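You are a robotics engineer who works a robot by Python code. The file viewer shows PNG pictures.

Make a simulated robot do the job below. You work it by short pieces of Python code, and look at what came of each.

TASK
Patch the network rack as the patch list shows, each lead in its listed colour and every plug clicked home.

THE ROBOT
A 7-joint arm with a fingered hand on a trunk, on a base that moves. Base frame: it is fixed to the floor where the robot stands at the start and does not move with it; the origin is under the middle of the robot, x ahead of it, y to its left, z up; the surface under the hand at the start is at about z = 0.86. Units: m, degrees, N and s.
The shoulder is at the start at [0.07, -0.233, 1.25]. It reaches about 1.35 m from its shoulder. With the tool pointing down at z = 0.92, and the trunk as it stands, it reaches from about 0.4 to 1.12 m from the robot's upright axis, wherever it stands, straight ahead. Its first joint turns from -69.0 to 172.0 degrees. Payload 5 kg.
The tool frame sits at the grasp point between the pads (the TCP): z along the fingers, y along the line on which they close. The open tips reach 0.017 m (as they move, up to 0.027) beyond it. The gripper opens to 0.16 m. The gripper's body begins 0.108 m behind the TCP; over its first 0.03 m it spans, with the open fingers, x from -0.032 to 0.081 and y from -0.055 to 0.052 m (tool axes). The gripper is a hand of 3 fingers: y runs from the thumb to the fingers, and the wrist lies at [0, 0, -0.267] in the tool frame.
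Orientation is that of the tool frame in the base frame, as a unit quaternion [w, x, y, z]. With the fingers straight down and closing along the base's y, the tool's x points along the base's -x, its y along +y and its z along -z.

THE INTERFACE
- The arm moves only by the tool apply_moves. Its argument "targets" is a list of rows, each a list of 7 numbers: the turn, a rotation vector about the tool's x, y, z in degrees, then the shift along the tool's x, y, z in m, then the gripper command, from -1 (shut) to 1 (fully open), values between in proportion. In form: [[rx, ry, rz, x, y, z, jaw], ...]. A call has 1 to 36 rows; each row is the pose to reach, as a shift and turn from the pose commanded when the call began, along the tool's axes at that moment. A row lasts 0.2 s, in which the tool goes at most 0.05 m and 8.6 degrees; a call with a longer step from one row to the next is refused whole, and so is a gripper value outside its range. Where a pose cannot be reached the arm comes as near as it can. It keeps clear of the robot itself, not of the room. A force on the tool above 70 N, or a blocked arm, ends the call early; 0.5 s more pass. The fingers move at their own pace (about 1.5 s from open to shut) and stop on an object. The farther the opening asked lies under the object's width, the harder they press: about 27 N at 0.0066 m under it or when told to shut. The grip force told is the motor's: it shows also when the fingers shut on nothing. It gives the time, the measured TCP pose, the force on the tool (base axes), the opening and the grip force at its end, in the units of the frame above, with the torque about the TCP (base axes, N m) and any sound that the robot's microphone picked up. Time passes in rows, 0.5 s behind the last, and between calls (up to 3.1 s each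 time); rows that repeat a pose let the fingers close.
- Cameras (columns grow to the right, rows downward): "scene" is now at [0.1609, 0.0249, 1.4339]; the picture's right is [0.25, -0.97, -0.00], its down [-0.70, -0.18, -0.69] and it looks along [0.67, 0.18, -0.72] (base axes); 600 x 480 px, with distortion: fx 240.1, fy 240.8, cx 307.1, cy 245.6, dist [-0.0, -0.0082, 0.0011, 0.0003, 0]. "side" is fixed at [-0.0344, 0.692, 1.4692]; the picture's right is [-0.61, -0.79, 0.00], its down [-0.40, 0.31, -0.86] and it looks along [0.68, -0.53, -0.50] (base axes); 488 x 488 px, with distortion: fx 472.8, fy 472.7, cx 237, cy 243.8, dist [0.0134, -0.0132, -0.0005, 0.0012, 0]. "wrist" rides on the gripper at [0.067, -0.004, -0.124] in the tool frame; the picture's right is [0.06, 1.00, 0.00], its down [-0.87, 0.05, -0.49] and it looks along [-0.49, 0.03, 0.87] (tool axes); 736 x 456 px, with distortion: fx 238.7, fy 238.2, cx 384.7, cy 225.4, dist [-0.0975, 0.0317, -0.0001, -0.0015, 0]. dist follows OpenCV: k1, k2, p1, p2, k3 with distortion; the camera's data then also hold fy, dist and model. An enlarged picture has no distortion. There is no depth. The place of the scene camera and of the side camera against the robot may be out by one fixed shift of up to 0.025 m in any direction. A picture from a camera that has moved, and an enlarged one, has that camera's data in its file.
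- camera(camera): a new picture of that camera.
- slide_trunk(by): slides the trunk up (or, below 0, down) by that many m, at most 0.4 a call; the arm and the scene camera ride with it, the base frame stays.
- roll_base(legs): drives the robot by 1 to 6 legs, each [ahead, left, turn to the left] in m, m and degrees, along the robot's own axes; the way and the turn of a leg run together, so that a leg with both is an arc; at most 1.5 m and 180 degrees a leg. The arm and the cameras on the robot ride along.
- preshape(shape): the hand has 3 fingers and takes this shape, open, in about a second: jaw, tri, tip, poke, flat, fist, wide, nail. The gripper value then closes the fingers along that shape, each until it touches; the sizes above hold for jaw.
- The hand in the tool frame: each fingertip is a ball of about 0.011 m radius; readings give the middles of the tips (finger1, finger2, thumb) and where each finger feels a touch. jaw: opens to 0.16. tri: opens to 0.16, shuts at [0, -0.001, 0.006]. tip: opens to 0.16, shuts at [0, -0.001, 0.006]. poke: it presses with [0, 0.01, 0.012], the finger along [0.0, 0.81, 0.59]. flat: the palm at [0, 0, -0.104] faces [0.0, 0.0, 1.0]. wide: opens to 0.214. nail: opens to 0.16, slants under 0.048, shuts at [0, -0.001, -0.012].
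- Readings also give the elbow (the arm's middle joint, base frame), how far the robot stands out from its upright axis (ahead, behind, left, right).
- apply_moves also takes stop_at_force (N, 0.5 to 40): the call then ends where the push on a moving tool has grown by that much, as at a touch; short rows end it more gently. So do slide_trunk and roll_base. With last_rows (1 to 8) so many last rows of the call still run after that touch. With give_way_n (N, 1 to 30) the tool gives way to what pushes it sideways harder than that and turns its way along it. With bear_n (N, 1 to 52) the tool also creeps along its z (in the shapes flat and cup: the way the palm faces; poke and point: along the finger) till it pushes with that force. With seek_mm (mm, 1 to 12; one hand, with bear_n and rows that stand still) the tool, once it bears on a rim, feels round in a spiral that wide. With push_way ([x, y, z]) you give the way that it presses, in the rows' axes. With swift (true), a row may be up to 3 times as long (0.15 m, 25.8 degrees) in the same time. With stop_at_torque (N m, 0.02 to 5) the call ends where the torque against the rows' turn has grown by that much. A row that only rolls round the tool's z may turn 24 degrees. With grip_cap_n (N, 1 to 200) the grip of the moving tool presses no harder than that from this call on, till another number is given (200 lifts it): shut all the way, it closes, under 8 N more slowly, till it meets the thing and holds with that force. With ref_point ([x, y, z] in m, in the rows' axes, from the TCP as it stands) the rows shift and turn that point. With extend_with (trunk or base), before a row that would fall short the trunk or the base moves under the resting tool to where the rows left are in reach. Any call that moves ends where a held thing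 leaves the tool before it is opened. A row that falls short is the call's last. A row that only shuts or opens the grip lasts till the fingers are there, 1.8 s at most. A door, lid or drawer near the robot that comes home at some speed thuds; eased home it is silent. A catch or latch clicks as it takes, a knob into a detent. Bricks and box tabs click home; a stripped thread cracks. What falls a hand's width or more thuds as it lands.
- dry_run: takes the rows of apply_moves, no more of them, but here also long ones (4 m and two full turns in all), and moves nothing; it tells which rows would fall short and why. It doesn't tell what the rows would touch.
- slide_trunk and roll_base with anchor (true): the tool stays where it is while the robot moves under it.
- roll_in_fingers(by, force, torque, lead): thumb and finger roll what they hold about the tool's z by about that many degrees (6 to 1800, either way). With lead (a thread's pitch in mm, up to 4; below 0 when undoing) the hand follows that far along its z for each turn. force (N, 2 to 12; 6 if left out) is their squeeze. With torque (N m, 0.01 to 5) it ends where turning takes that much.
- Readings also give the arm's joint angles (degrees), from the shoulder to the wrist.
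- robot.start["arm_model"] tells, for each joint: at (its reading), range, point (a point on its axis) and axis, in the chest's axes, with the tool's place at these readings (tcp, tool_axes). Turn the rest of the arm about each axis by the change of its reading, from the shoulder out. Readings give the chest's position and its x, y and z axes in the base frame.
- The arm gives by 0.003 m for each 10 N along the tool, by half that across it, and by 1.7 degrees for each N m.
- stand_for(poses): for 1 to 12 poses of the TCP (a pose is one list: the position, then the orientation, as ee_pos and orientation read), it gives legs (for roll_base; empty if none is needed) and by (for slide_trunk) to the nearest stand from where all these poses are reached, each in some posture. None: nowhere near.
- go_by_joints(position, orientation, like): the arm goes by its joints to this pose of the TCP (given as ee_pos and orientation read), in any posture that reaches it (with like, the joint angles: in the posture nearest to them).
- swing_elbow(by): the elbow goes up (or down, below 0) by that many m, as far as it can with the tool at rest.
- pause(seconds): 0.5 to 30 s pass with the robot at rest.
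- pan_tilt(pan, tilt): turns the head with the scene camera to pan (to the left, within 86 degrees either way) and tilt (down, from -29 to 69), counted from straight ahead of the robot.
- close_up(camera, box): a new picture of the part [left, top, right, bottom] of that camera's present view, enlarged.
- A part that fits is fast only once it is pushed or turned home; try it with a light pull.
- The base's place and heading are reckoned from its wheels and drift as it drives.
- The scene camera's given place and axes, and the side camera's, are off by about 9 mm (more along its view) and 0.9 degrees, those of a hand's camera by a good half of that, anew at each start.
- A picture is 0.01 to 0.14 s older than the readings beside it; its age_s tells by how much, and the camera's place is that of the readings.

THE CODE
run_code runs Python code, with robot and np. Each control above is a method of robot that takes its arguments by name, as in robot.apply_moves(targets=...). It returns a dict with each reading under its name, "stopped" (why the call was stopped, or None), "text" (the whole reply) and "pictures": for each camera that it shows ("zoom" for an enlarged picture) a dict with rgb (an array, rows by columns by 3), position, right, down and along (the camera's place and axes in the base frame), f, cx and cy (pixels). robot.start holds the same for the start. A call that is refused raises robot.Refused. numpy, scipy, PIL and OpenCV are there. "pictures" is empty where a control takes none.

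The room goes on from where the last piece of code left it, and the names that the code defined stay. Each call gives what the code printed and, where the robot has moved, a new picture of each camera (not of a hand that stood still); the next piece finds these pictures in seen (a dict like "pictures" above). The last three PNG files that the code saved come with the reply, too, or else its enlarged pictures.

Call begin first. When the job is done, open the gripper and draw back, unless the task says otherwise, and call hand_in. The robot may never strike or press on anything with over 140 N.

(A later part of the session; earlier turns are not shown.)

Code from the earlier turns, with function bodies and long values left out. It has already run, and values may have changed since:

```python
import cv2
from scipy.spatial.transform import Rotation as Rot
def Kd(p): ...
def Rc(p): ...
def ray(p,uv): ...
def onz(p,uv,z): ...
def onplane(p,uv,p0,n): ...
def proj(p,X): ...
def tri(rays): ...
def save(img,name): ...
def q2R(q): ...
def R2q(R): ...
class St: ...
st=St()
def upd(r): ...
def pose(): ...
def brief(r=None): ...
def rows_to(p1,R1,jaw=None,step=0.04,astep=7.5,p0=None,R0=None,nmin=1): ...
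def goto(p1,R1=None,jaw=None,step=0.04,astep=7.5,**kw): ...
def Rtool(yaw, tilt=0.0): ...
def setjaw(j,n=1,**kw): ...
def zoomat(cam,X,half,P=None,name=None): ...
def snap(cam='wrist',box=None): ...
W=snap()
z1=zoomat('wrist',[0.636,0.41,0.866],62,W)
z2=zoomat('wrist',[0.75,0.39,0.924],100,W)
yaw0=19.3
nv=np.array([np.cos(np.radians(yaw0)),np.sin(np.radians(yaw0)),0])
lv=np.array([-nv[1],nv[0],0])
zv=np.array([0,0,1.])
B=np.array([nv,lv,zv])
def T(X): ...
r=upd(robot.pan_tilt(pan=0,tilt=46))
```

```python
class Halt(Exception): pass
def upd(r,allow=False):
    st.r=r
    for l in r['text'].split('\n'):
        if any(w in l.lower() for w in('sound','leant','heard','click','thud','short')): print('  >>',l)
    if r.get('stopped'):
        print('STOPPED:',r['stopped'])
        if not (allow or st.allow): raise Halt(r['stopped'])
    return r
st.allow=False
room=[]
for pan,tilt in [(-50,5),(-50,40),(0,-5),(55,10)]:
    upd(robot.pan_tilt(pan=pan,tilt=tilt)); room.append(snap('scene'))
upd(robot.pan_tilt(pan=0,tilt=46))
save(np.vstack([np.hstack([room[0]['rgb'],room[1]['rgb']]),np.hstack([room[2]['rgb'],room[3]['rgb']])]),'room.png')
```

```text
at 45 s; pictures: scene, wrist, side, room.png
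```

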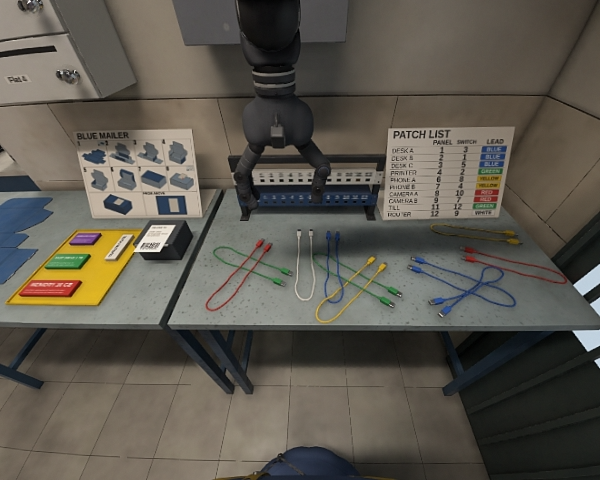

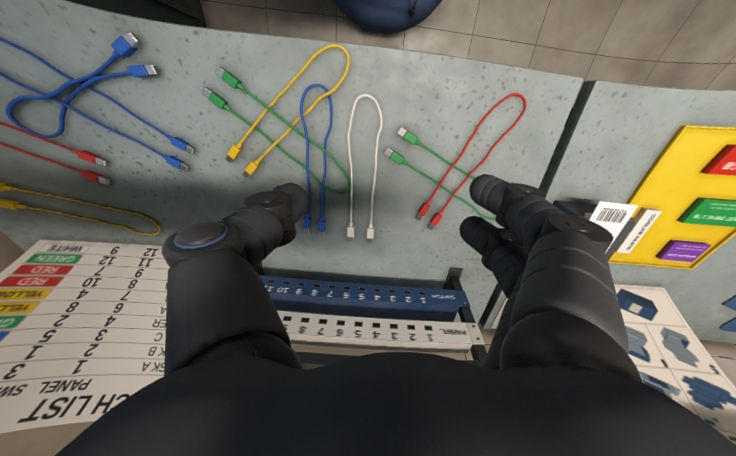

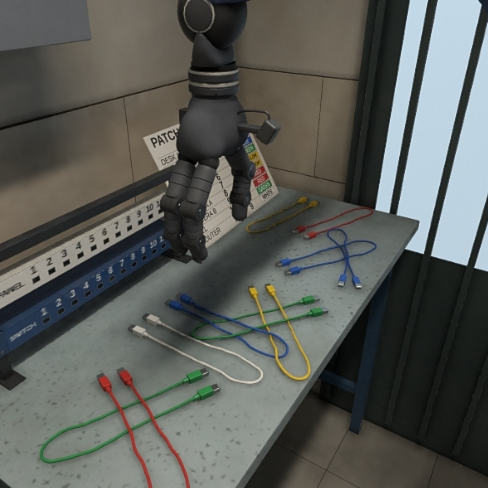

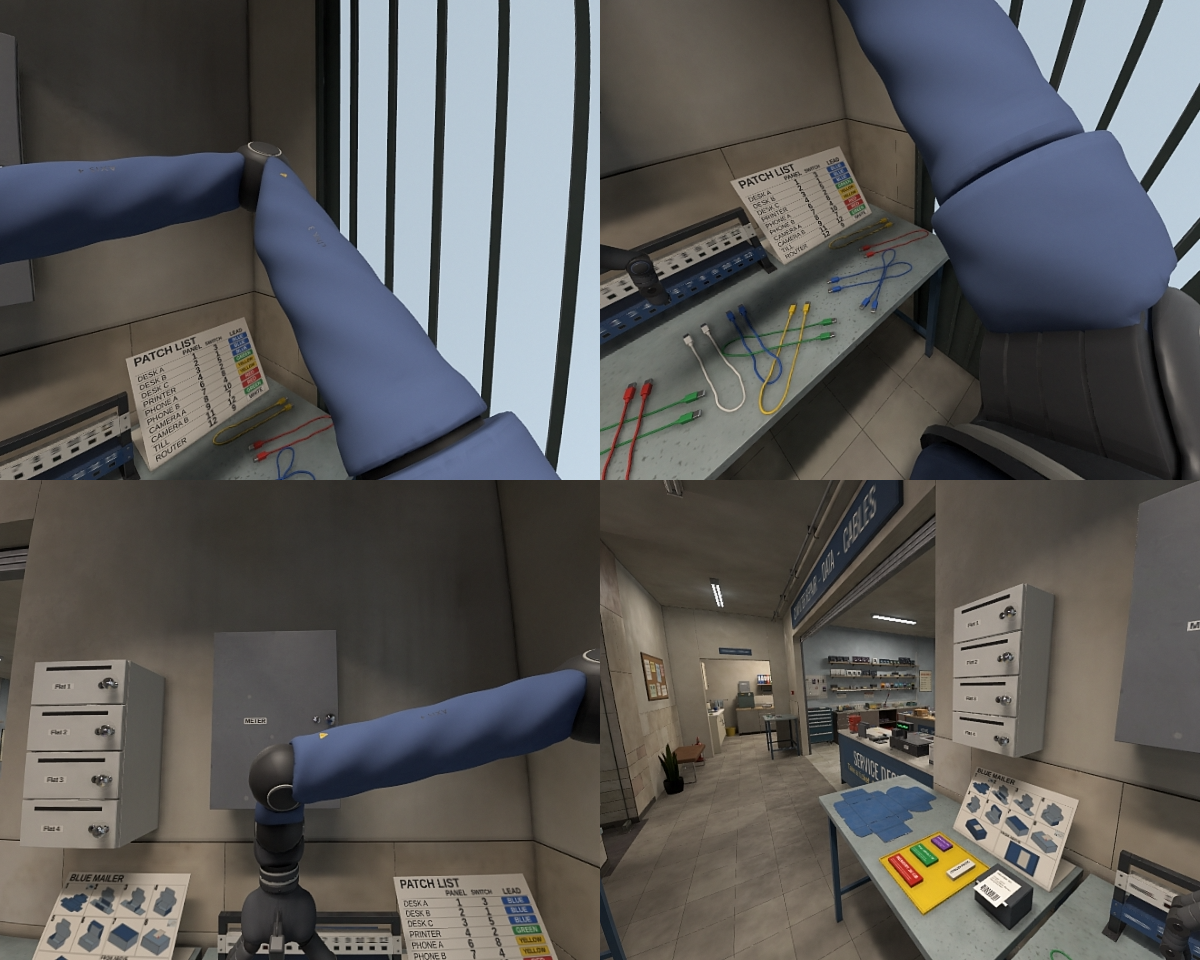

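```python
AM=robot.start['arm_model']
A_at=np.array(AM['at']);A_pt=np.array(AM['point']);A_ax=np.array(AM['axis']);A_ax/=np.linalg.norm(A_ax,axis=1)[:,None];A_rng=np.array(AM['range'])
A_tcp=np.array(AM['tcp']);A_R=np.array(AM['tool_axes']).T
def fk(q,cp=None,cR=None):
    if cp is None: cp=np.array(st.r['chest position']);cR=np.array(st.r['chest axes']).T
    R=cR.copy();t=cp.copy();pts=[];axs=[]
    for i in range(7):
        pts.append(R@A_pt[i]+t);axs.append(R@A_ax[i])
        Ri=Rot.from_rotvec(A_ax[i]*np.radians(q[i]-A_at[i])).as_matrix()
        t=t+R@(A_pt[i]-Ri@A_pt[i]);R=R@Ri
    return R@A_tcp+t,R@A_R,np.array(pts),np.array(axs)
p,R,pts,axs=fk(st.r['joint angles']); print(p,st.r['ee_pos']);print(pts,st.r['elbow'])
p,R,pts,axs=fk([130.9,19.5,-104.7,119.3,-70.0,32.8,99.3],np.array([0.0047,-0.001,1.25]),np.eye(3)); print(p,'elbow at touch',pts[3],T(pts[3]))
S0=robot.start['pictures']['scene'];S1=snap('scene');SD=snap('side')
print('cab br',[T(x) if i==0 else x for i,x in enumerate(tri([ray(S0,(246,44)),ray(SD,(92,41))]))])
print('cab br',[T(x) if i==0 else x for i,x in enumerate(tri([ray(S1,(346,42)),ray(SD,(92,41))]))])
print('cab bl',[T(x) if i==0 else x for i,x in enumerate(tri([ray(S0,(75,54)),ray(S1,(184,46))]))])
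for n,u in [('tablefl',(77,353)),('tablefr',(524,317)),('tablebr',(438,200)),('tablebl',(160,200))]:
    print(n,T(onz(S0,u,0.858)))
print('floor at gate',T(onz(S0,(423,385),0)),T(onz(S0,(440,470),0)),T(onz(S1,(470,395),0)),T(onz(S1,(510,470),0)))
print('wall corner',[T(x) if i==0 else x for i,x in enumerate(tri([ray(S0,(469,93)),ray(SD,(237,67))]))])
```

```text
[0.4489 0.3531 1.1524] [0.4549, 0.3537, 1.1486]
[[ 0.038   0.0106  1.2497]
 [ 0.0675 -0.0722  1.2496]
 [ 0.1993 -0.0841  1.3539]
 [ 0.5095 -0.0744  1.598 ]
 [ 0.4025  0.3255  1.4978]
 [ 0.4471  0.3519  1.4191]
 [ 0.4474  0.3521  1.3641]] [0.511, -0.0732, 1.5963]
[0.5715 0.0371 1.1552] elbow at touch [ 0.4816 -0.3851  1.601 ] [ 0.3272 -0.5227  1.601 ]
cab br [array([0.8917, 0.0528, 1.3568]), [np.float64(0.0012421288880893743), np.float64(0.001242128888089476)]]
cab br [array([0.8918, 0.0527, 1.3572]), [np.float64(0.0007647204848250879), np.float64(0.0007647204848252405)]]
cab bl [array([0.9159, 0.4613, 1.3474]), [np.float64(0.0009570848744639629), np.float64(0.0009570848744639896)]]
tablefl [0.4076 0.4941 0.858 ]
tablefr [ 0.4063 -0.612   0.858 ]
tablebr [ 0.9153 -0.621   0.858 ]
tablebl [1.013  0.5016 0.858 ]
floor at gate [ 0.4535 -0.6681  0.    ] [ 0.1224 -0.6076  0.    ] [ 0.4399 -0.699   0.    ] [ 0.1459 -0.7497  0.    ]
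wall corner [array([ 1.0498, -0.6575,  1.1995]), [np.float64(0.002400076456098182), np.float64(0.0024000764560980705)]]
at 45 s; pictures: none, as the robot has not moved
```

```python
def Wp(n,l,z): return n*nv+l*lv+z*zv
def Rt(yaw=0.,tilt=0.,roll=0.):
    return Rtool(yaw0+yaw,tilt)@Rot.from_euler('x',roll,degrees=True).as_matrix()
def ik_path(q,targets):
    q=np.array(q,float);out=[]
    p,R,_,_=fk(q); pm,Rm=pose(); off=pm-p
    for (pt,Rg) in targets:
        for it in range(25):
            p,R,pts,axs=fk(q)
            e=np.r_[pt-p-off,Rot.from_matrix(Rg@R.T).as_rotvec()*0.3]
            if np.linalg.norm(e)<3e-4: break
            J=np.vstack([np.cross(axs,p-pts).T,axs.T*0.3])
            w=np.ones(7)
            for k in range(2):
                dq=w*((J*w).T@np.linalg.solve((J*w)@(J*w).T+1e-5*np.eye(6),e))
                qn=q+np.degrees(dq); w=np.where((qn<A_rng[:,0])|(qn>A_rng[:,1]),0.,w)
            q=np.clip(q+np.clip(np.degrees(dq),-8,8),A_rng[:,0],A_rng[:,1])
        out.append((q.copy(),np.linalg.norm(e),pts))
    return out
def guard(pts):
    el=T(pts[3]); 
    if el[1]<-0.44: return 'elbow near gate %s'%el
    for k in (4,5):
        w=T(pts[k])
        if w[1]<-0.47: return 'wrist near gate %s'%w
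        if w[0]>0.89-0.07 and w[2]>1.35-0.07: return 'wrist near cabinet %s'%w
    return None
def goto(p1,R1=None,jaw=None,step=0.035,astep=7.0,settle=2,check=True,**kw):
    p0,R0=pose()
    if R1 is None: R1=R0
    p1=np.array(p1,float)
    jaw=st.jaw if jaw is None else jaw
    d=R0.T@(p1-p0); rv=np.degrees(Rot.from_matrix(R0.T@R1).as_rotvec())
    n=max(1,int(np.ceil(np.linalg.norm(d)/step)),int(np.ceil(np.linalg.norm(rv)/astep)))
    fr=[i/n for i in range(1,n+1)]
    if n>=2: fr=[0.4/n]+fr[:-1]+[1-0.35/n,1.]
    fr+= [1.]*settle
    if len(fr)>36:
        pm=(p0+p1)/2; Rm=R0@Rot.from_rotvec(np.radians(rv/2)).as_matrix()
        goto(pm,Rm,jaw,step,astep,settle,check,**kw); return goto(p1,R1,jaw,step,astep,settle,check,**kw)
    if check and (np.linalg.norm(d)>0.03 or np.linalg.norm(rv)>8):
        out=ik_path(st.r['joint angles'],[(p0+(p1-p0)*f,R0@Rot.from_rotvec(np.radians(rv*f)).as_matrix()) for f in fr])
        for q,e,pts in out:
            g=guard(pts)
            if g: raise Halt('guard: '+g)
            if e>0.004: raise Halt('ik fails %s %s'%(q,e))
    rows=[[*map(float,rv*f),*map(float,d*f),float(jaw)] for f in fr]
    st.jaw=jaw
    r=upd(robot.apply_moves(targets=rows,**kw))
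    el=T(r['elbow'])
    if el[1]<-0.44: raise Halt('elbow now at %s'%el)
    return r
setjaw(1.0)
cal=[]
plan=[(0.62,0.16,1.05,0,0,0),(0.68,0.24,1.0,0,15,0),(0.70,0.10,0.98,0,28,0),(0.66,0.12,0.96,30,10,0),(0.62,0.10,0.97,65,5,0),(0.64,0.16,1.02,20,10,15),(0.66,0.22,0.97,-25,12,0),(0.62,0.24,0.97,-60,5,0),(0.66,0.18,1.03,-10,20,-15),(0.72,0.16,1.06,0,28,0),(0.72,0.16,0.95,0,12,0),(0.66,0.16,0.93,0,0,0)]
for n_,l_,z_,y_,t_,r_ in plan:
    goto(Wp(n_,l_,z_),Rt(y_,t_,r_),settle=4)
    a=snap('wrist'); b=snap('wrist',[200,100,560,323])
    cal.append((a,b)); print(T(st.r['ee_pos']),T(st.r['elbow']),st.r['joint angles'],a['age_s'])
save(np.vstack([np.hstack([cv2.resize(cal[i*4+j][0]['rgb'],(368,228)) for j in range(4)]) for i in range(3)]),'cal.png')
```

```text
[0.6204 0.1607 1.0511] [ 0.5019 -0.2397  1.5382] [123.4, 19.3, -112.0, 114.3, -67.6, 24.3, 94.0] 0.033
[0.6822 0.2407 0.998 ] [ 0.5347 -0.1456  1.5175] [120.2, 9.7, -114.2, 110.7, -65.2, 6.4, 99.2] 0.041
[0.697  0.0985 0.9806] [ 0.5054 -0.2643  1.5132] [121.9, 21.8, -121.5, 124.2, -63.2, -13.2, 98.7] 0.049
[0.6619 0.1189 0.9606] [ 0.508  -0.2891  1.4965] [119.8, 24.5, -120.2, 118.7, -57.6, 6.4, 61.9] 0.026
[0.619  0.1015 0.9692] [ 0.4907 -0.2991  1.5145] [123.0, 25.3, -122.3, 120.6, -56.1, 15.0, 28.0] 0.035
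[0.6388 0.1594 1.0209] [ 0.4985 -0.1495  1.5685] [126.8, 9.6, -117.9, 117.5, -69.7, 11.2, 83.1] 0.046
[0.6605 0.2205 0.9694] [ 0.5441 -0.1336  1.5011] [118.1, 8.2, -114.6, 110.3, -69.3, 9.2, 124.4] 0.023
[0.621  0.239  0.9706] [ 0.5544 -0.1377  1.47  ] [114.5, 9.0, -109.3, 109.0, -72.5, 16.1, 158.5] 0.033
[0.6589 0.1803 1.0283] [ 0.5013 -0.2818  1.5083] [121.0, 24.0, -112.4, 124.5, -59.1, -5.5, 107.2] 0.045
[0.7199 0.1588 1.0612] [ 0.4992 -0.2276  1.5546] [125.4, 17.8, -115.4, 118.1, -66.5, -4.5, 98.0] 0.019
[0.7199 0.1605 0.9476] [ 0.5392 -0.2143  1.4727] [116.1, 16.7, -118.0, 109.1, -63.5, 4.8, 90.6] 0.027
[0.6608 0.1629 0.9329] [ 0.5466 -0.2213  1.4551] [114.2, 17.3, -116.5, 109.2, -64.8, 15.7, 90.4] 0.033
at 75 s; pictures: scene, wrist, side, cal.png
```

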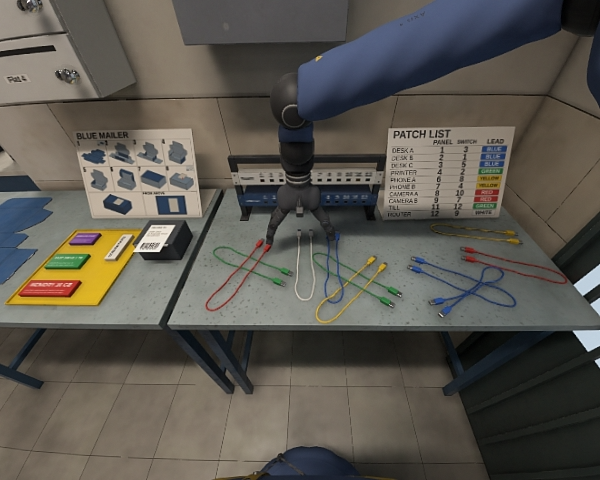

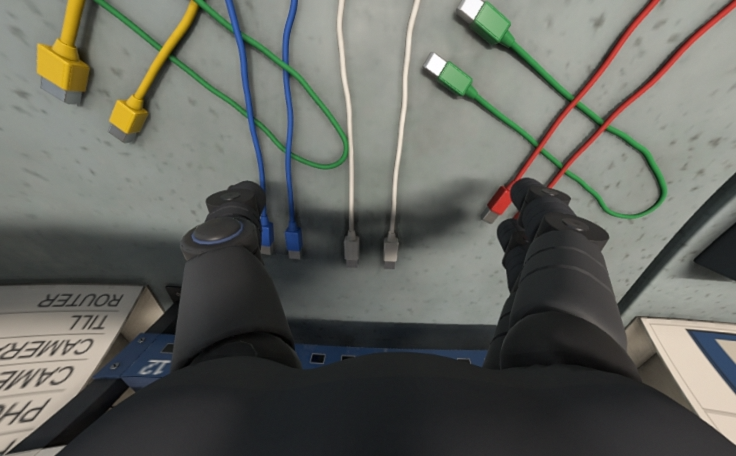

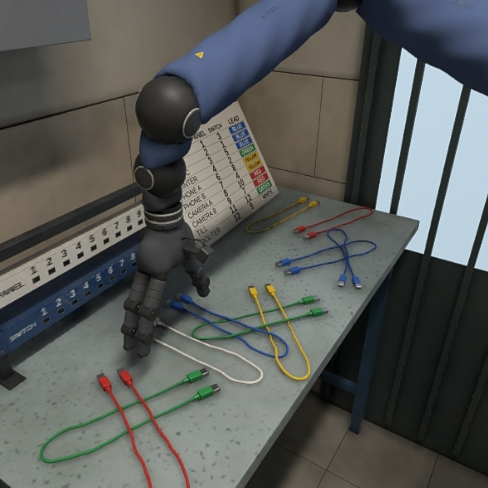

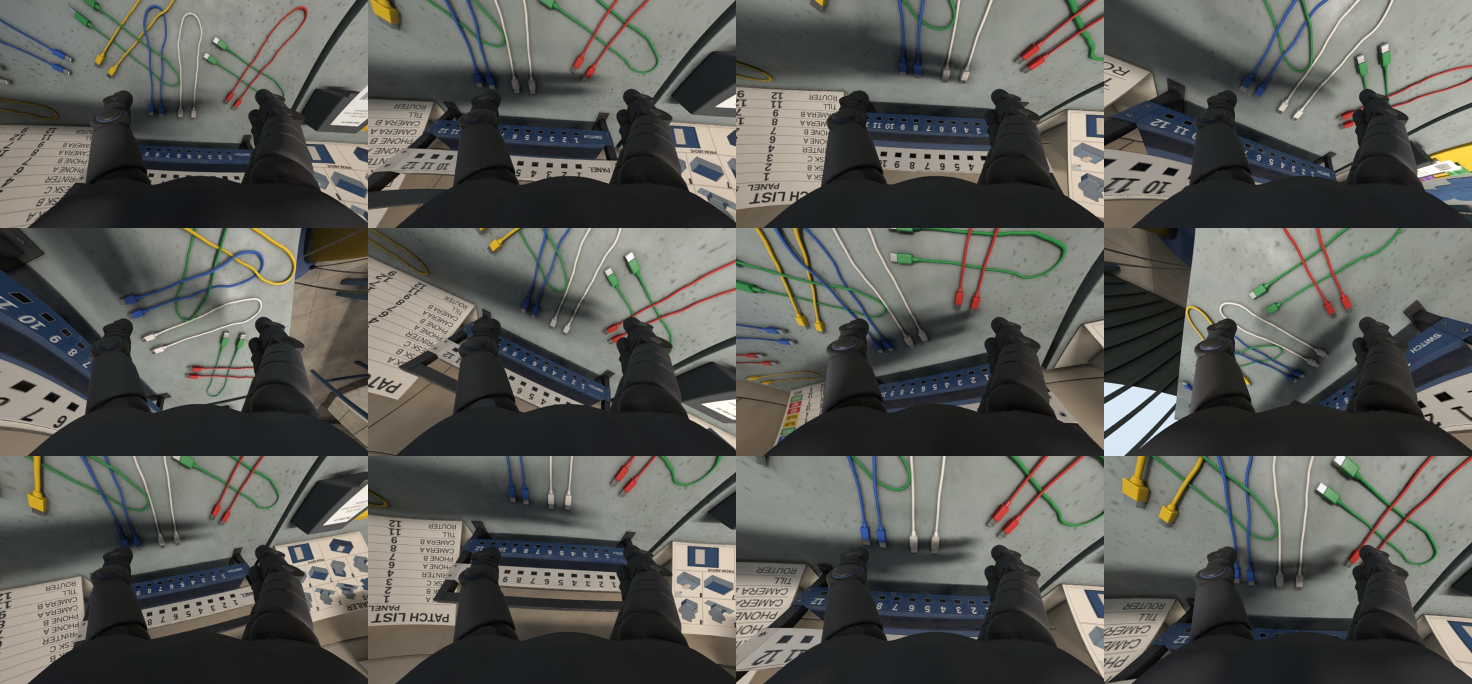

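```python
from scipy.optimize import least_squares
def projfast(p,X):
    K,d=Kd(p); Xc=(X-p['position'])@Rc(p); zc=Xc[...,2]
    x=Xc[...,0]/zc;y=Xc[...,1]/zc;r2=x*x+y*y
    k=1+d[0]*r2+d[1]*r2*r2+d[4]*r2**3
    xd=x*k+2*d[2]*x*y+d[3]*(r2+2*x*x); yd=y*k+d[2]*(r2+2*y*y)+2*d[3]*x*y
    u=K[0,0]*xd+K[0,2];v=K[1,1]*yd+K[1,2]
    bad=(zc<=0.005)|(r2>3.5)
    return np.stack([np.where(bad,-1e4,u),np.where(bad,-1e4,v)],-1)
def ortho(P,o,ex,ey,w,h,res,img=None):
    jj,ii=np.meshgrid(np.arange(w),np.arange(h))
    X=np.array(o)+jj[...,None]*res*np.array(ex)+ii[...,None]*res*np.array(ey)
    uv=projfast(P,X).astype(np.float32)
    return cv2.remap(P['rgb'] if img is None else img,uv[...,0],uv[...,1],cv2.INTER_LINEAR)
hm=np.full((456,736),255,np.uint8)
cv2.fillPoly(hm,[np.array([(30,456),(165,360),(172,230),(200,185),(270,172),(275,260),(305,350),(380,340),(478,350),(495,280),(492,220),(505,170),(575,185),(615,225),(640,360),(736,420),(736,456)])],0)
# tool pose from the picture's own pose (4 decimals)
P=cal[0][0]; print(P['tR'].T@(P['position']-P['tp']))
offs=np.array([a['tR'].T@(a['position']-a['tp']) for a,b in cal]); print(offs.mean(0),offs.std(0))
Rs=Rot.from_matrix([a['tR'].T@Rc(a) for a,b in cal]); Rnom=Rs.mean().as_matrix(); print(Rnom,np.degrees((Rs*Rs.mean().inv()).magnitude()))
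tnom=offs.mean(0)
res=0.0007
planes={'tab':(Wp(0.83,0.48,0.858),-lv,-nv,900,560),'rack':(Wp(0.833,0.37,1.045),-lv,-zv,700,215)}
ims=[ortho(a,*planes['rack'],res) for a,b in cal]
save(np.vstack([np.hstack(ims[i*2:i*2+2]) for i in range(6)]),'o1.png')
ims=[ortho(a,*planes['tab'],res) for a,b in cal]
save(np.vstack([np.hstack(ims[0:2]),np.hstack([ims[4],ims[7]])]),'o2.png')
```

```text
[ 0.0668 -0.0033 -0.1222]
[ 0.067  -0.0038 -0.1237] [0.0008 0.001  0.0009]
[[ 0.0629 -0.8691 -0.4907]
 [ 0.998   0.0548  0.0308]
 [ 0.0001 -0.4917  0.8708]] [0.0655 0.1218 0.1639 0.049  0.0353 0.074  0.0933 0.15   0.1297 0.1423 0.126  0.0921]
at 75 s; pictures: o1.png, o2.png
```

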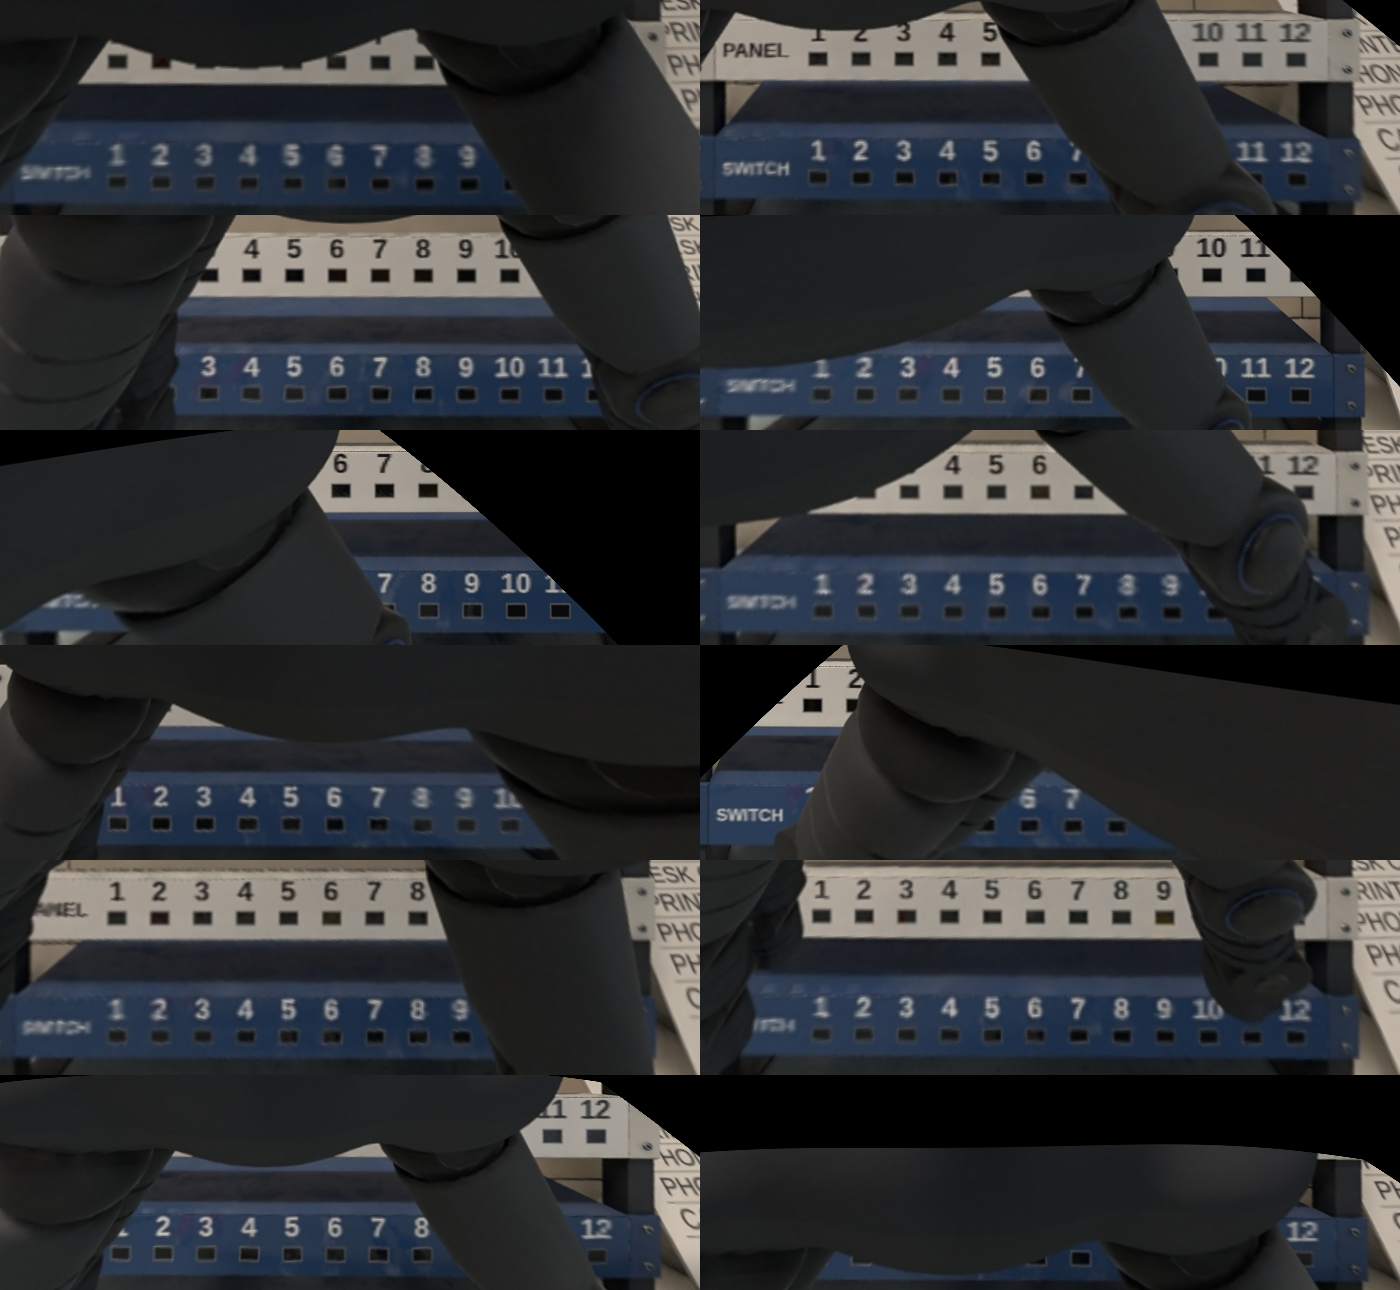

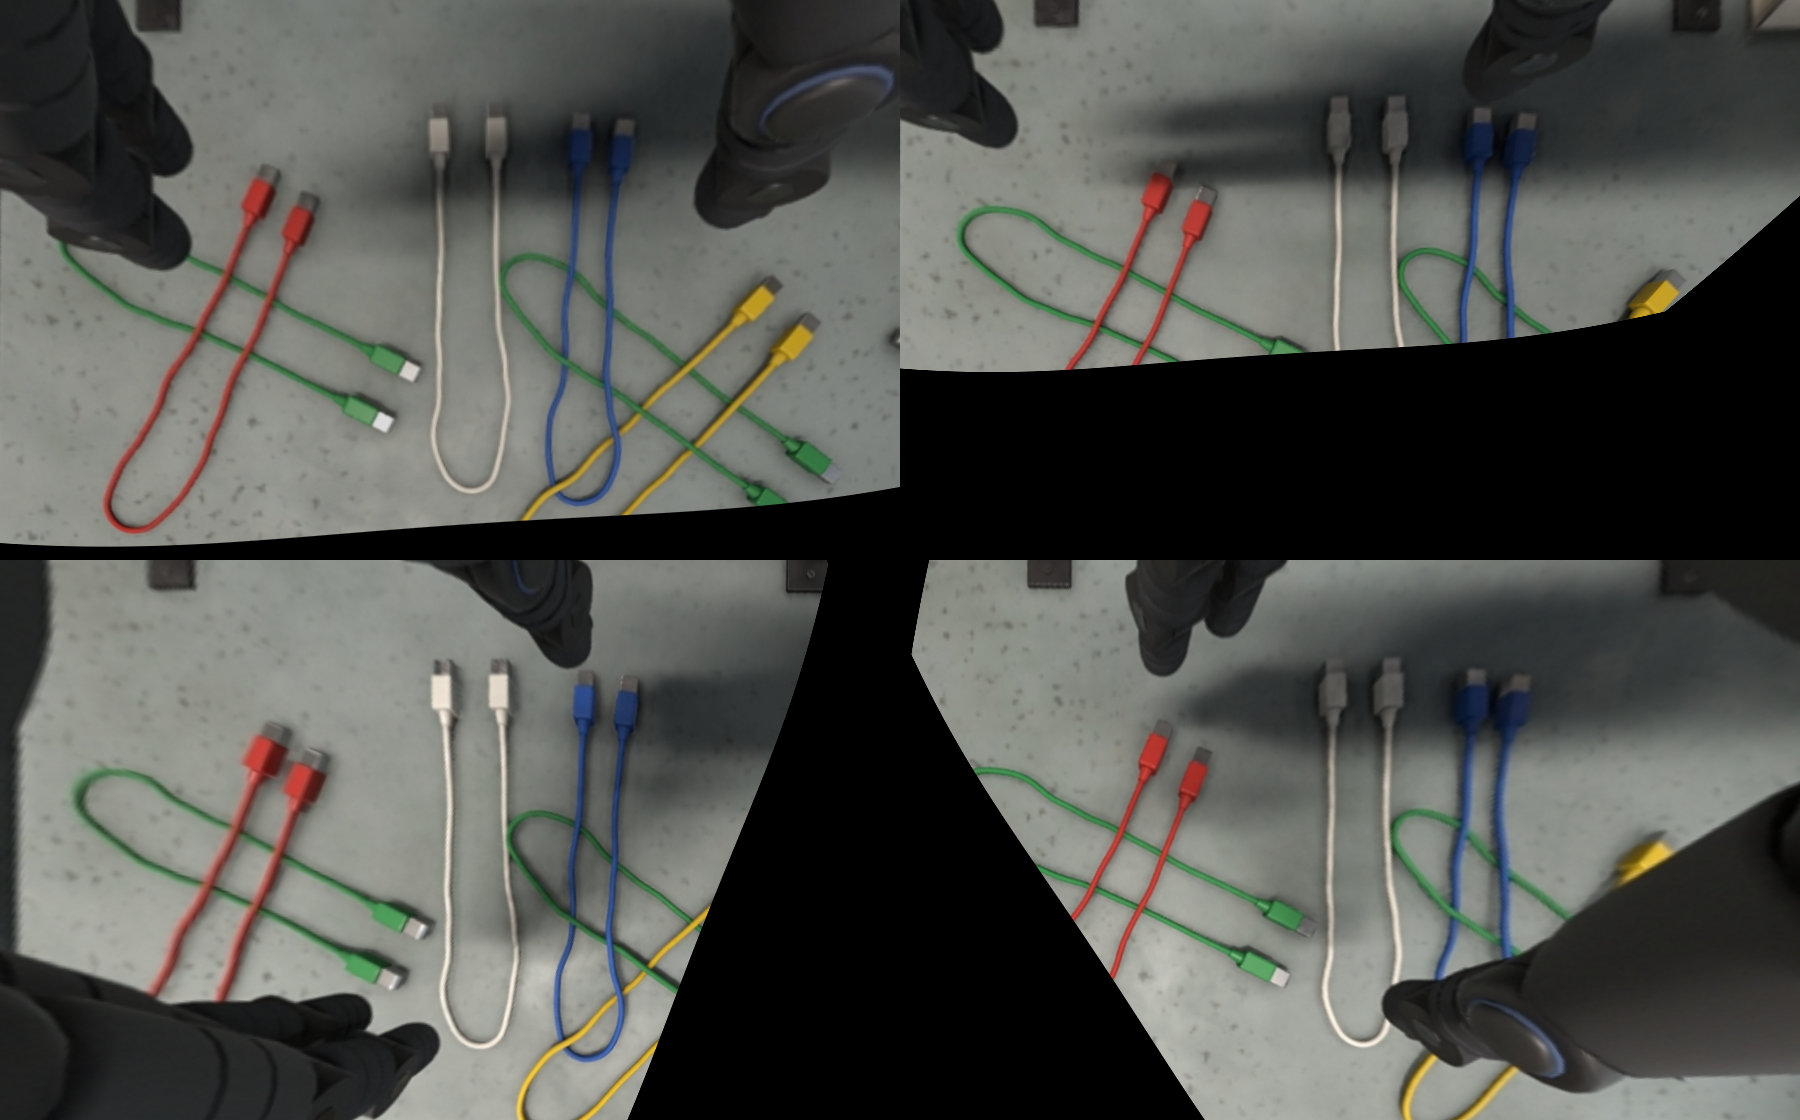

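```python
def prep(P,pl,res,kind):
    im=ortho(P,*pl,res).astype(np.float32); m=ortho(P,*pl,res,img=hm)>250
    g=np.log(im.mean(2)+8)
    if kind=='tab':
        sat=(im.max(2)-im.min(2))/(im.max(2)+1)
        bad=(sat>0.25)|((im[...,0]-im[...,1])>2)
        m&=~(cv2.dilate(bad.astype(np.uint8),np.ones((5,5)))>0)
        g=cv2.GaussianBlur(g,(0,0),1.0)-cv2.GaussianBlur(g,(0,0),5)
    else: g=cv2.GaussianBlur(g,(0,0),0.8)-cv2.GaussianBlur(g,(0,0),8)
    return g,m
def subpix(c):
    i,j=np.unravel_index(np.argmax(c),c.shape)
    if i in(0,c.shape[0]-1) or j in(0,c.shape[1]-1): return None
    di=0.5*(c[i-1,j]-c[i+1,j])/(c[i-1,j]-2*c[i,j]+c[i+1,j]); dj=0.5*(c[i,j-1]-c[i,j+1])/(c[i,j-1]-2*c[i,j]+c[i,j+1])
    return i+di,j+dj,c[i,j]
M=[]
for kind,pl in planes.items():
    G=[prep(a,pl,res,kind) for a,b in cal]; h=18;s=14
    if kind=='tab': grid=[(i,j) for i in range(40,520,30) for j in range(40,860,30)]
    else: grid=[(i,int(120+43.2*k)) for i in (48,168) for k in range(12)]; h=22; s=12
    for a in range(12):
        for b in range(a+1,12):
            for i,j in grid:
                if i-h-s<0 or i+h+s>=pl[4]: continue
                if not G[a][1][i-h:i+h+1,j-h:j+h+1].all(): continue
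                c=cv2.matchTemplate(G[b][0][i-h-s:i+h+s+1,j-h-s:j+h+s+1],G[a][0][i-h:i+h+1,j-h:j+h+1],cv2.TM_CCOEFF_NORMED)
                q=subpix(c)
                if q is None or q[2]<0.75: continue
                i2,j2=i+q[0]-s,j+q[1]-s
                if not G[b][1][int(i2)-h:int(i2)+h+1,int(j2)-h:int(j2)+h+1].all(): continue
                Xa=pl[0]+res*(j*pl[1]+i*pl[2]);Xb=pl[0]+res*(j2*pl[1]+i2*pl[2])
                va=Rc(cal[a][0]).T@(Xa-cal[a][0]['position']);vb=Rc(cal[b][0]).T@(Xb-cal[b][0]['position'])
                M.append((kind=='rack',a,b,*va,*vb))
M=np.array(M);print(len(M),M[:,0].sum(),np.bincount(M[:,1:3].astype(int).ravel()))
isr=M[:,0]>0;ia=M[:,1].astype(int);ib=M[:,2].astype(int)
C0=np.array([a['position'] for a,b in cal]);R0s=np.array([Rc(a) for a,b in cal])
def cams(x):
    dR=Rot.from_rotvec(x[3:6]).as_matrix(); v=x[11:].reshape(12,6)
    return C0+R0s@x[:3]+v[:,:3], Rot.from_rotvec(v[:,3:]).as_matrix()@R0s@dR
def resid(x):
    C,R=cams(x)
    nt=np.array([0,0,1.])+x[7]*nv+x[8]*lv; nr=nv+x[10]*lv
    N=np.where(isr[:,None],nr,nt); D=np.where(isr,nr@Wp(0.833+x[9],0.12,0.96),nt@Wp(0.65,0.15,0.858+x[6]))
    def hit(i,v):
        w=np.einsum('kij,kj->ki',R[i],v); return C[i]+w*((D-(C[i]*N).sum(1))/(w*N).sum(1))[:,None]
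    e=(hit(ia,M[:,3:6])-hit(ib,M[:,6:9]))/0.0003
    v=x[11:].reshape(12,6)
    return np.r_[e.ravel(),(v[:,:3]/0.0006).ravel(),(v[:,3:]/0.002).ravel(),x[7:9]/0.0005]
sol=least_squares(resid,np.zeros(11+72),loss='soft_l1',x_scale=0.001)
x=sol.x;print('cam dt mm',x[:3]*1000,'drot deg',np.degrees(x[3:6]),'table z',0.858+x[6],x[7:9],'rack n',0.833+x[9],'yaw',np.degrees(x[10]))
print('median res mm',np.median(np.abs(sol.fun[:len(M)*3]))*0.3)
v=x[11:].reshape(12,6);print(np.c_[v[:,:3]*1000,np.degrees(v[:,3:])])
print(np.sqrt(np.diag(np.linalg.inv(sol.jac.T@sol.jac)))[:11]*1000)
```

```text
2127 202.0 [391 423 394 375 227 429 294 207 495 385 333 301]
cam dt mm [  3.705  108.6079  67.5872] drot deg [-0.2718  0.0493  0.0724] table z 1.0914647162207258 [-0.  0.] rack n 0.7039378558920921 yaw -0.5796460850764474
median res mm 0.004748706553758808
[[  0.3309  10.1023 -53.5624   0.0113   0.0024  -0.006 ]
 [ -0.1018 -68.6749 -18.9882  -0.0032   0.003   -0.0195]
 [-30.6831  59.9677  -7.0163  -0.0071  -0.0091   0.0115]
 [-12.4828  24.4546  18.2512   0.0134   0.0009   0.0063]
 [ 42.9632  35.5222  15.1681   0.0029  -0.0054   0.0123]
 [ 30.5229 -23.5576 -29.5063  -0.0177  -0.0051   0.0085]
 [  0.5772 -28.8778   9.1472  -0.0073  -0.0038  -0.0017]
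 [ 35.3127  -0.5052  15.1951  -0.0185   0.0276  -0.0211]
 [  4.1518  24.5058 -46.9056   0.0464   0.0301  -0.0104]
 [-30.3648   0.4821 -81.856    0.0013   0.0059   0.0087]
 [-64.2722 -12.8372  29.4064  -0.051   -0.0118   0.0112]
 [-34.0659  -3.0638  54.2981   0.0512   0.0003   0.001 ]]
[ 2.6354  2.9232  3.0827  1.9313  3.6268  4.2184 18.5394  0.4979  0.4983  2.1054 15.6949]
at 75 s; pictures: none, as the robot has not moved
```

```python
def resid(x):
    C,R=cams(x)
    nt=np.array([0,0,1.])+x[7]*nv+x[8]*lv; nr=nv+x[10]*lv
    N=np.where(isr[:,None],nr,nt); D=np.where(isr,nr@Wp(0.833+x[9],0.12,0.96),nt@Wp(0.65,0.15,0.858+x[6]))
    def one(i,v,j,u):
        w=np.einsum('kij,kj->ki',R[i],v); X=C[i]+w*((D-(C[i]*N).sum(1))/(w*N).sum(1))[:,None]
        y=np.einsum('kji,kj->ki',R[j],X-C[j]); return (y[:,:2]/y[:,2:]-u[:,:2]/u[:,2:])*238/0.5
    e=np.c_[one(ia,M[:,3:6],ib,M[:,6:9]),one(ib,M[:,6:9],ia,M[:,3:6])]
    e=e/np.sqrt(1+(e**2).sum(1,keepdims=True)/4)**0.5
    v=x[11:].reshape(12,6)
    return np.r_[e.ravel()*0.5,(v[:,:3]/0.0006).ravel(),(v[:,3:]/0.002).ravel(),x[7:9]/0.0005]
sol=least_squares(resid,np.zeros(11+72),x_scale=0.001)
x=sol.x;print('cam dt mm',x[:3]*1000,'drot deg',np.degrees(x[3:6]),'table z',0.858+x[6],x[7:9],'rack n',0.833+x[9],'yaw',np.degrees(x[10]))
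print('median res px',np.median(np.abs(sol.fun[:len(M)*4])))
v=x[11:].reshape(12,6);print(np.c_[v[:,:3]*1000,np.degrees(v[:,3:])])
print(np.sqrt(np.diag(np.linalg.inv(sol.jac.T@sol.jac)))[:11]*1000)
print(np.array([a['position']-(a['tp']+a['tR']@tnom) for a,b in cal])*1000)
print(np.array([a['position']-b['position'] for a,b in cal])*1000)
```

```text
cam dt mm [-1.5013  7.7785 -8.8746] drot deg [-0.2981  0.0497  0.1033] table z 0.8615806080719628 [0.     0.0002] rack n 0.8365901854500176 yaw -0.605516506898957
median res px 0.08526615118094562
[[-0.2637 -0.0185  0.552   0.0376  0.0219  0.0083]
 [-0.3225  0.008  -0.3328  0.008   0.0234 -0.0157]
 [ 0.3358  0.0232 -0.1123 -0.0226 -0.0738 -0.0219]
 [-0.4277  0.1882 -0.8406 -0.0365 -0.0485 -0.0344]
 [-0.0745  0.2756  0.0832  0.0091  0.036   0.0508]
 [ 0.9303 -0.2576  0.6702 -0.008  -0.0454  0.004 ]
 [-0.236   0.549  -0.4058  0.0198  0.0654  0.0316]
 [ 0.3881 -0.3976  0.5535  0.0333  0.0384 -0.0301]
 [-0.7058 -0.3268  0.3465  0.0777  0.0879  0.0143]
 [ 0.3461 -0.1236 -0.4669  0.0015 -0.0714 -0.0331]
 [-0.635  -0.2755 -0.0149 -0.078  -0.015  -0.0011]
 [ 0.6645  0.3557 -0.0321  0.0745 -0.0307  0.0231]]
[0.518  0.74   0.9022 0.9041 1.7512 1.9725 1.2771 0.4756 0.4762 0.6578 3.9722]
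[[-0.0368  0.5748 -1.5058]
 [ 0.2081 -1.0274  0.3446]
 [ 0.288  -0.2303 -0.1007]
 [-0.1161 -0.3391  1.1163]
 [ 1.3575  0.4734  0.784 ]
 [-0.0663  1.7778 -1.4686]
 [ 0.6607 -1.313   0.4627]
 [-0.3107  0.7521 -0.3459]
 [ 0.1788  1.4178 -1.1301]
 [-2.1604  0.4205 -0.2554]
 [ 0.7174  0.4138  0.5989]
 [-0.4472 -1.1758  1.1019]]
[[0. 0. 0.]
 [0. 0. 0.]
 [0. 0. 0.]
 [0. 0. 0.]
 [0. 0. 0.]
 [0. 0. 0.]
 [0. 0. 0.]
 [0. 0. 0.]
 [0. 0. 0.]
 [0. 0. 0.]
 [0. 0. 0.]
 [0. 0. 0.]]
at 75 s; pictures: none, as the robot has not moved
```

```python
cam_dt=x[:3].copy();cam_dR=Rot.from_rotvec(x[3:6]).as_matrix()
def fix(P):
    if P.get('fixed'): return P
    Q=dict(P);R=Rc(P);Q['position']=P['position']+R@cam_dt;R2=R@cam_dR
    Q['right'],Q['down'],Q['along']=R2.T;Q['fixed']=True
    Q['tR']=R@Rnom.T;Q['tp']=P['position']-Q['tR']@tnom
    return Q
goto(Wp(0.66,0.16,0.95),Rt(0,0),jaw=-0.6,settle=1)
for i in range(5):
    P=snap(); print(st.r['clock'],np.array(st.r['ee_pos']),fix(P)['tp'],st.r['fingertips'])
    upd(robot.pause(seconds=0.5))
Z=snap('wrist',[300,150,480,262]);Zf=fix(Z)
im=Z['rgb'].copy()
for Q,col in((Z,(255,0,0)),(Zf,(0,255,0))):
    for t in st.r['fingertips']:
        X=Zf['tp']+Zf['tR']@np.array(t);u=proj(Q,X)[0];d=np.linalg.norm(X-Q['position'])
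        cv2.circle(im,(int(u[0]),int(u[1])),int(Q['f']*0.011/d),col,1)
save(im,'tips.png')
```

```text
75.9 [0.5704 0.3703 0.9492] [0.5708 0.3701 0.9492] [[0.016, 0.068, 0.006], [-0.0149, 0.0674, 0.0061], [-0.0006, -0.0744, 0.005]]
76.5 [0.5702 0.3701 0.9493] [0.5705 0.3701 0.9494] [[0.0156, 0.0464, 0.0073], [-0.0146, 0.0446, 0.0058], [0.0001, -0.0585, 0.0047]]
77.2 [0.5702 0.3701 0.9493] [0.5705 0.3701 0.9494] [[0.0149, 0.0278, 0.0073], [-0.0144, 0.0269, 0.0074], [0.0001, -0.0357, 0.0052]]
77.7 [0.5702 0.3701 0.9493] [0.5705 0.3701 0.9494] [[0.0147, 0.0228, 0.0046], [-0.0153, 0.0234, 0.0048], [-0.0005, -0.0264, 0.0029]]
78.2 [0.5701 0.3701 0.9493] [0.5705 0.3701 0.9494] [[0.0149, 0.026, 0.0058], [-0.015, 0.0257, 0.0061], [-0.0006, -0.028, 0.0052]]
at 79 s; pictures: scene, wrist, side, tips.png
```

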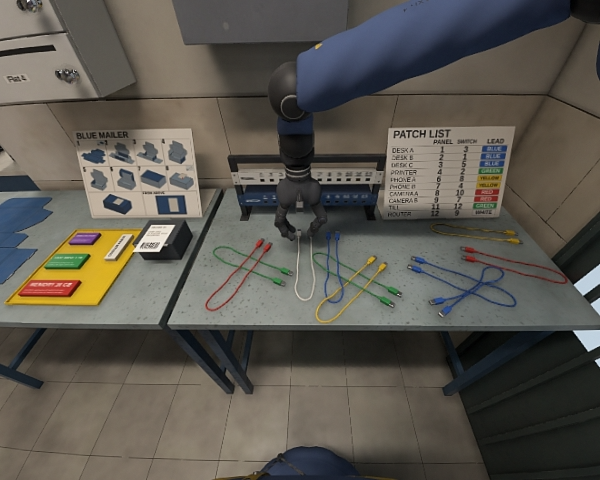

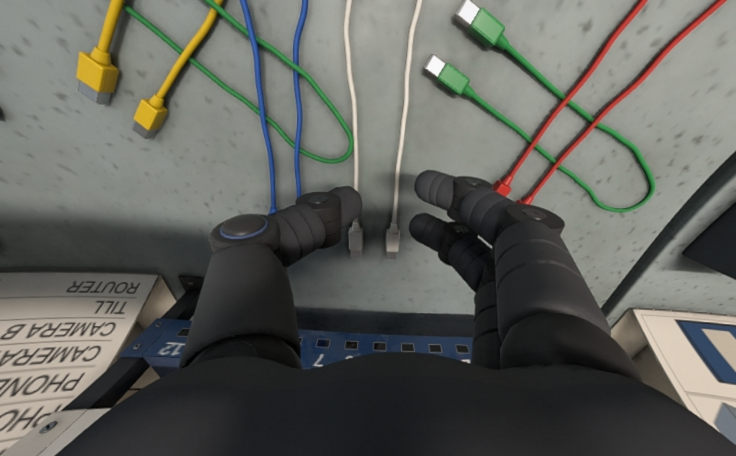

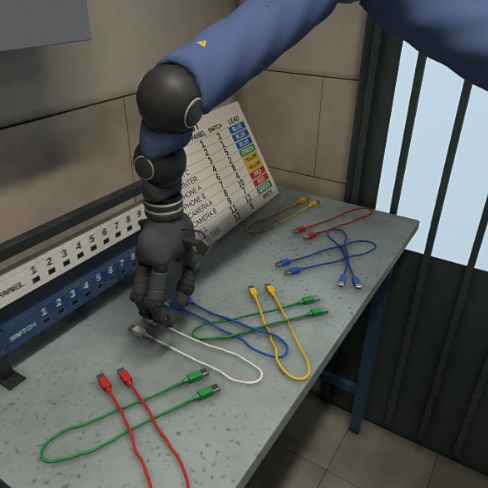

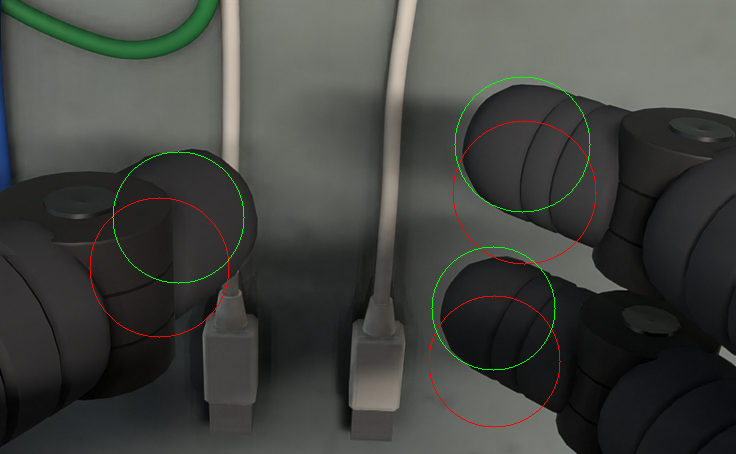

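```python
_snap=snap
def snap(cam='wrist',box=None):
    P=_snap(cam,box)
    return fix(P) if cam=='wrist' else P
def zoomat(cam,X,half,P=None):
    P=P or snap(cam)
    u,v=proj(P,X)[0]; H,W=P['rgb'].shape[:2]
    hw=half; hh=half*H/W
    u=min(max(u,hw),W-hw); v=min(max(v,hh),H-hh)
    return snap(cam,[int(round(u-hw)),int(round(v-hh)),int(round(u+hw)),int(round(v+hh))])
ZT=0.8616
gp=Wp(0.83-0.0007*362,0.48-0.0007*390,ZT+0.006)  # green plug, far one
W=snap(); gp=onz(W,(452,80),ZT+0.008); print(T(gp))
gv=[]
setjaw(1.0)
for dn,dl,z_,y_,t_ in [(0.045,0,0.92,0,0),(0.03,0.0,0.95,0,30),(0.0,-0.04,0.93,-70,20)]:
    goto(gp*[1,1,0]+Wp(dn,dl,z_),Rt(y_,t_),settle=4); upd(robot.pause(seconds=0.5))
    gv.append(zoomat('wrist',gp,62))
```

```text
[0.5831 0.2082 0.8696]
Traceback (most recent call last):
  File "code18", line 18, in <module>
    goto(gp*[1,1,0]+Wp(dn,dl,z_),Rt(y_,t_),settle=4); upd(robot.pause(seconds=0.5))
    ~~~~^^^^^^^^^^^^^^^^^^^^^^^^^^^^^^^^^^^^^^^^^^^^
  File "code13", line 47, in goto
    if e>0.004: raise Halt('ik fails %s %s'%(q,e))
                ^^^^^^^^^^^^^^^^^^^^^^^^^^^^^^^^^^
Halt: ik fails [ 111.9412    5.4728 -111.4064  114.3473  -84.       10.6332  170.5983] 0.008569400133082085
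at 85 s; pictures: scene, wrist, side, 131_zoom.png, 135_zoom.png
```

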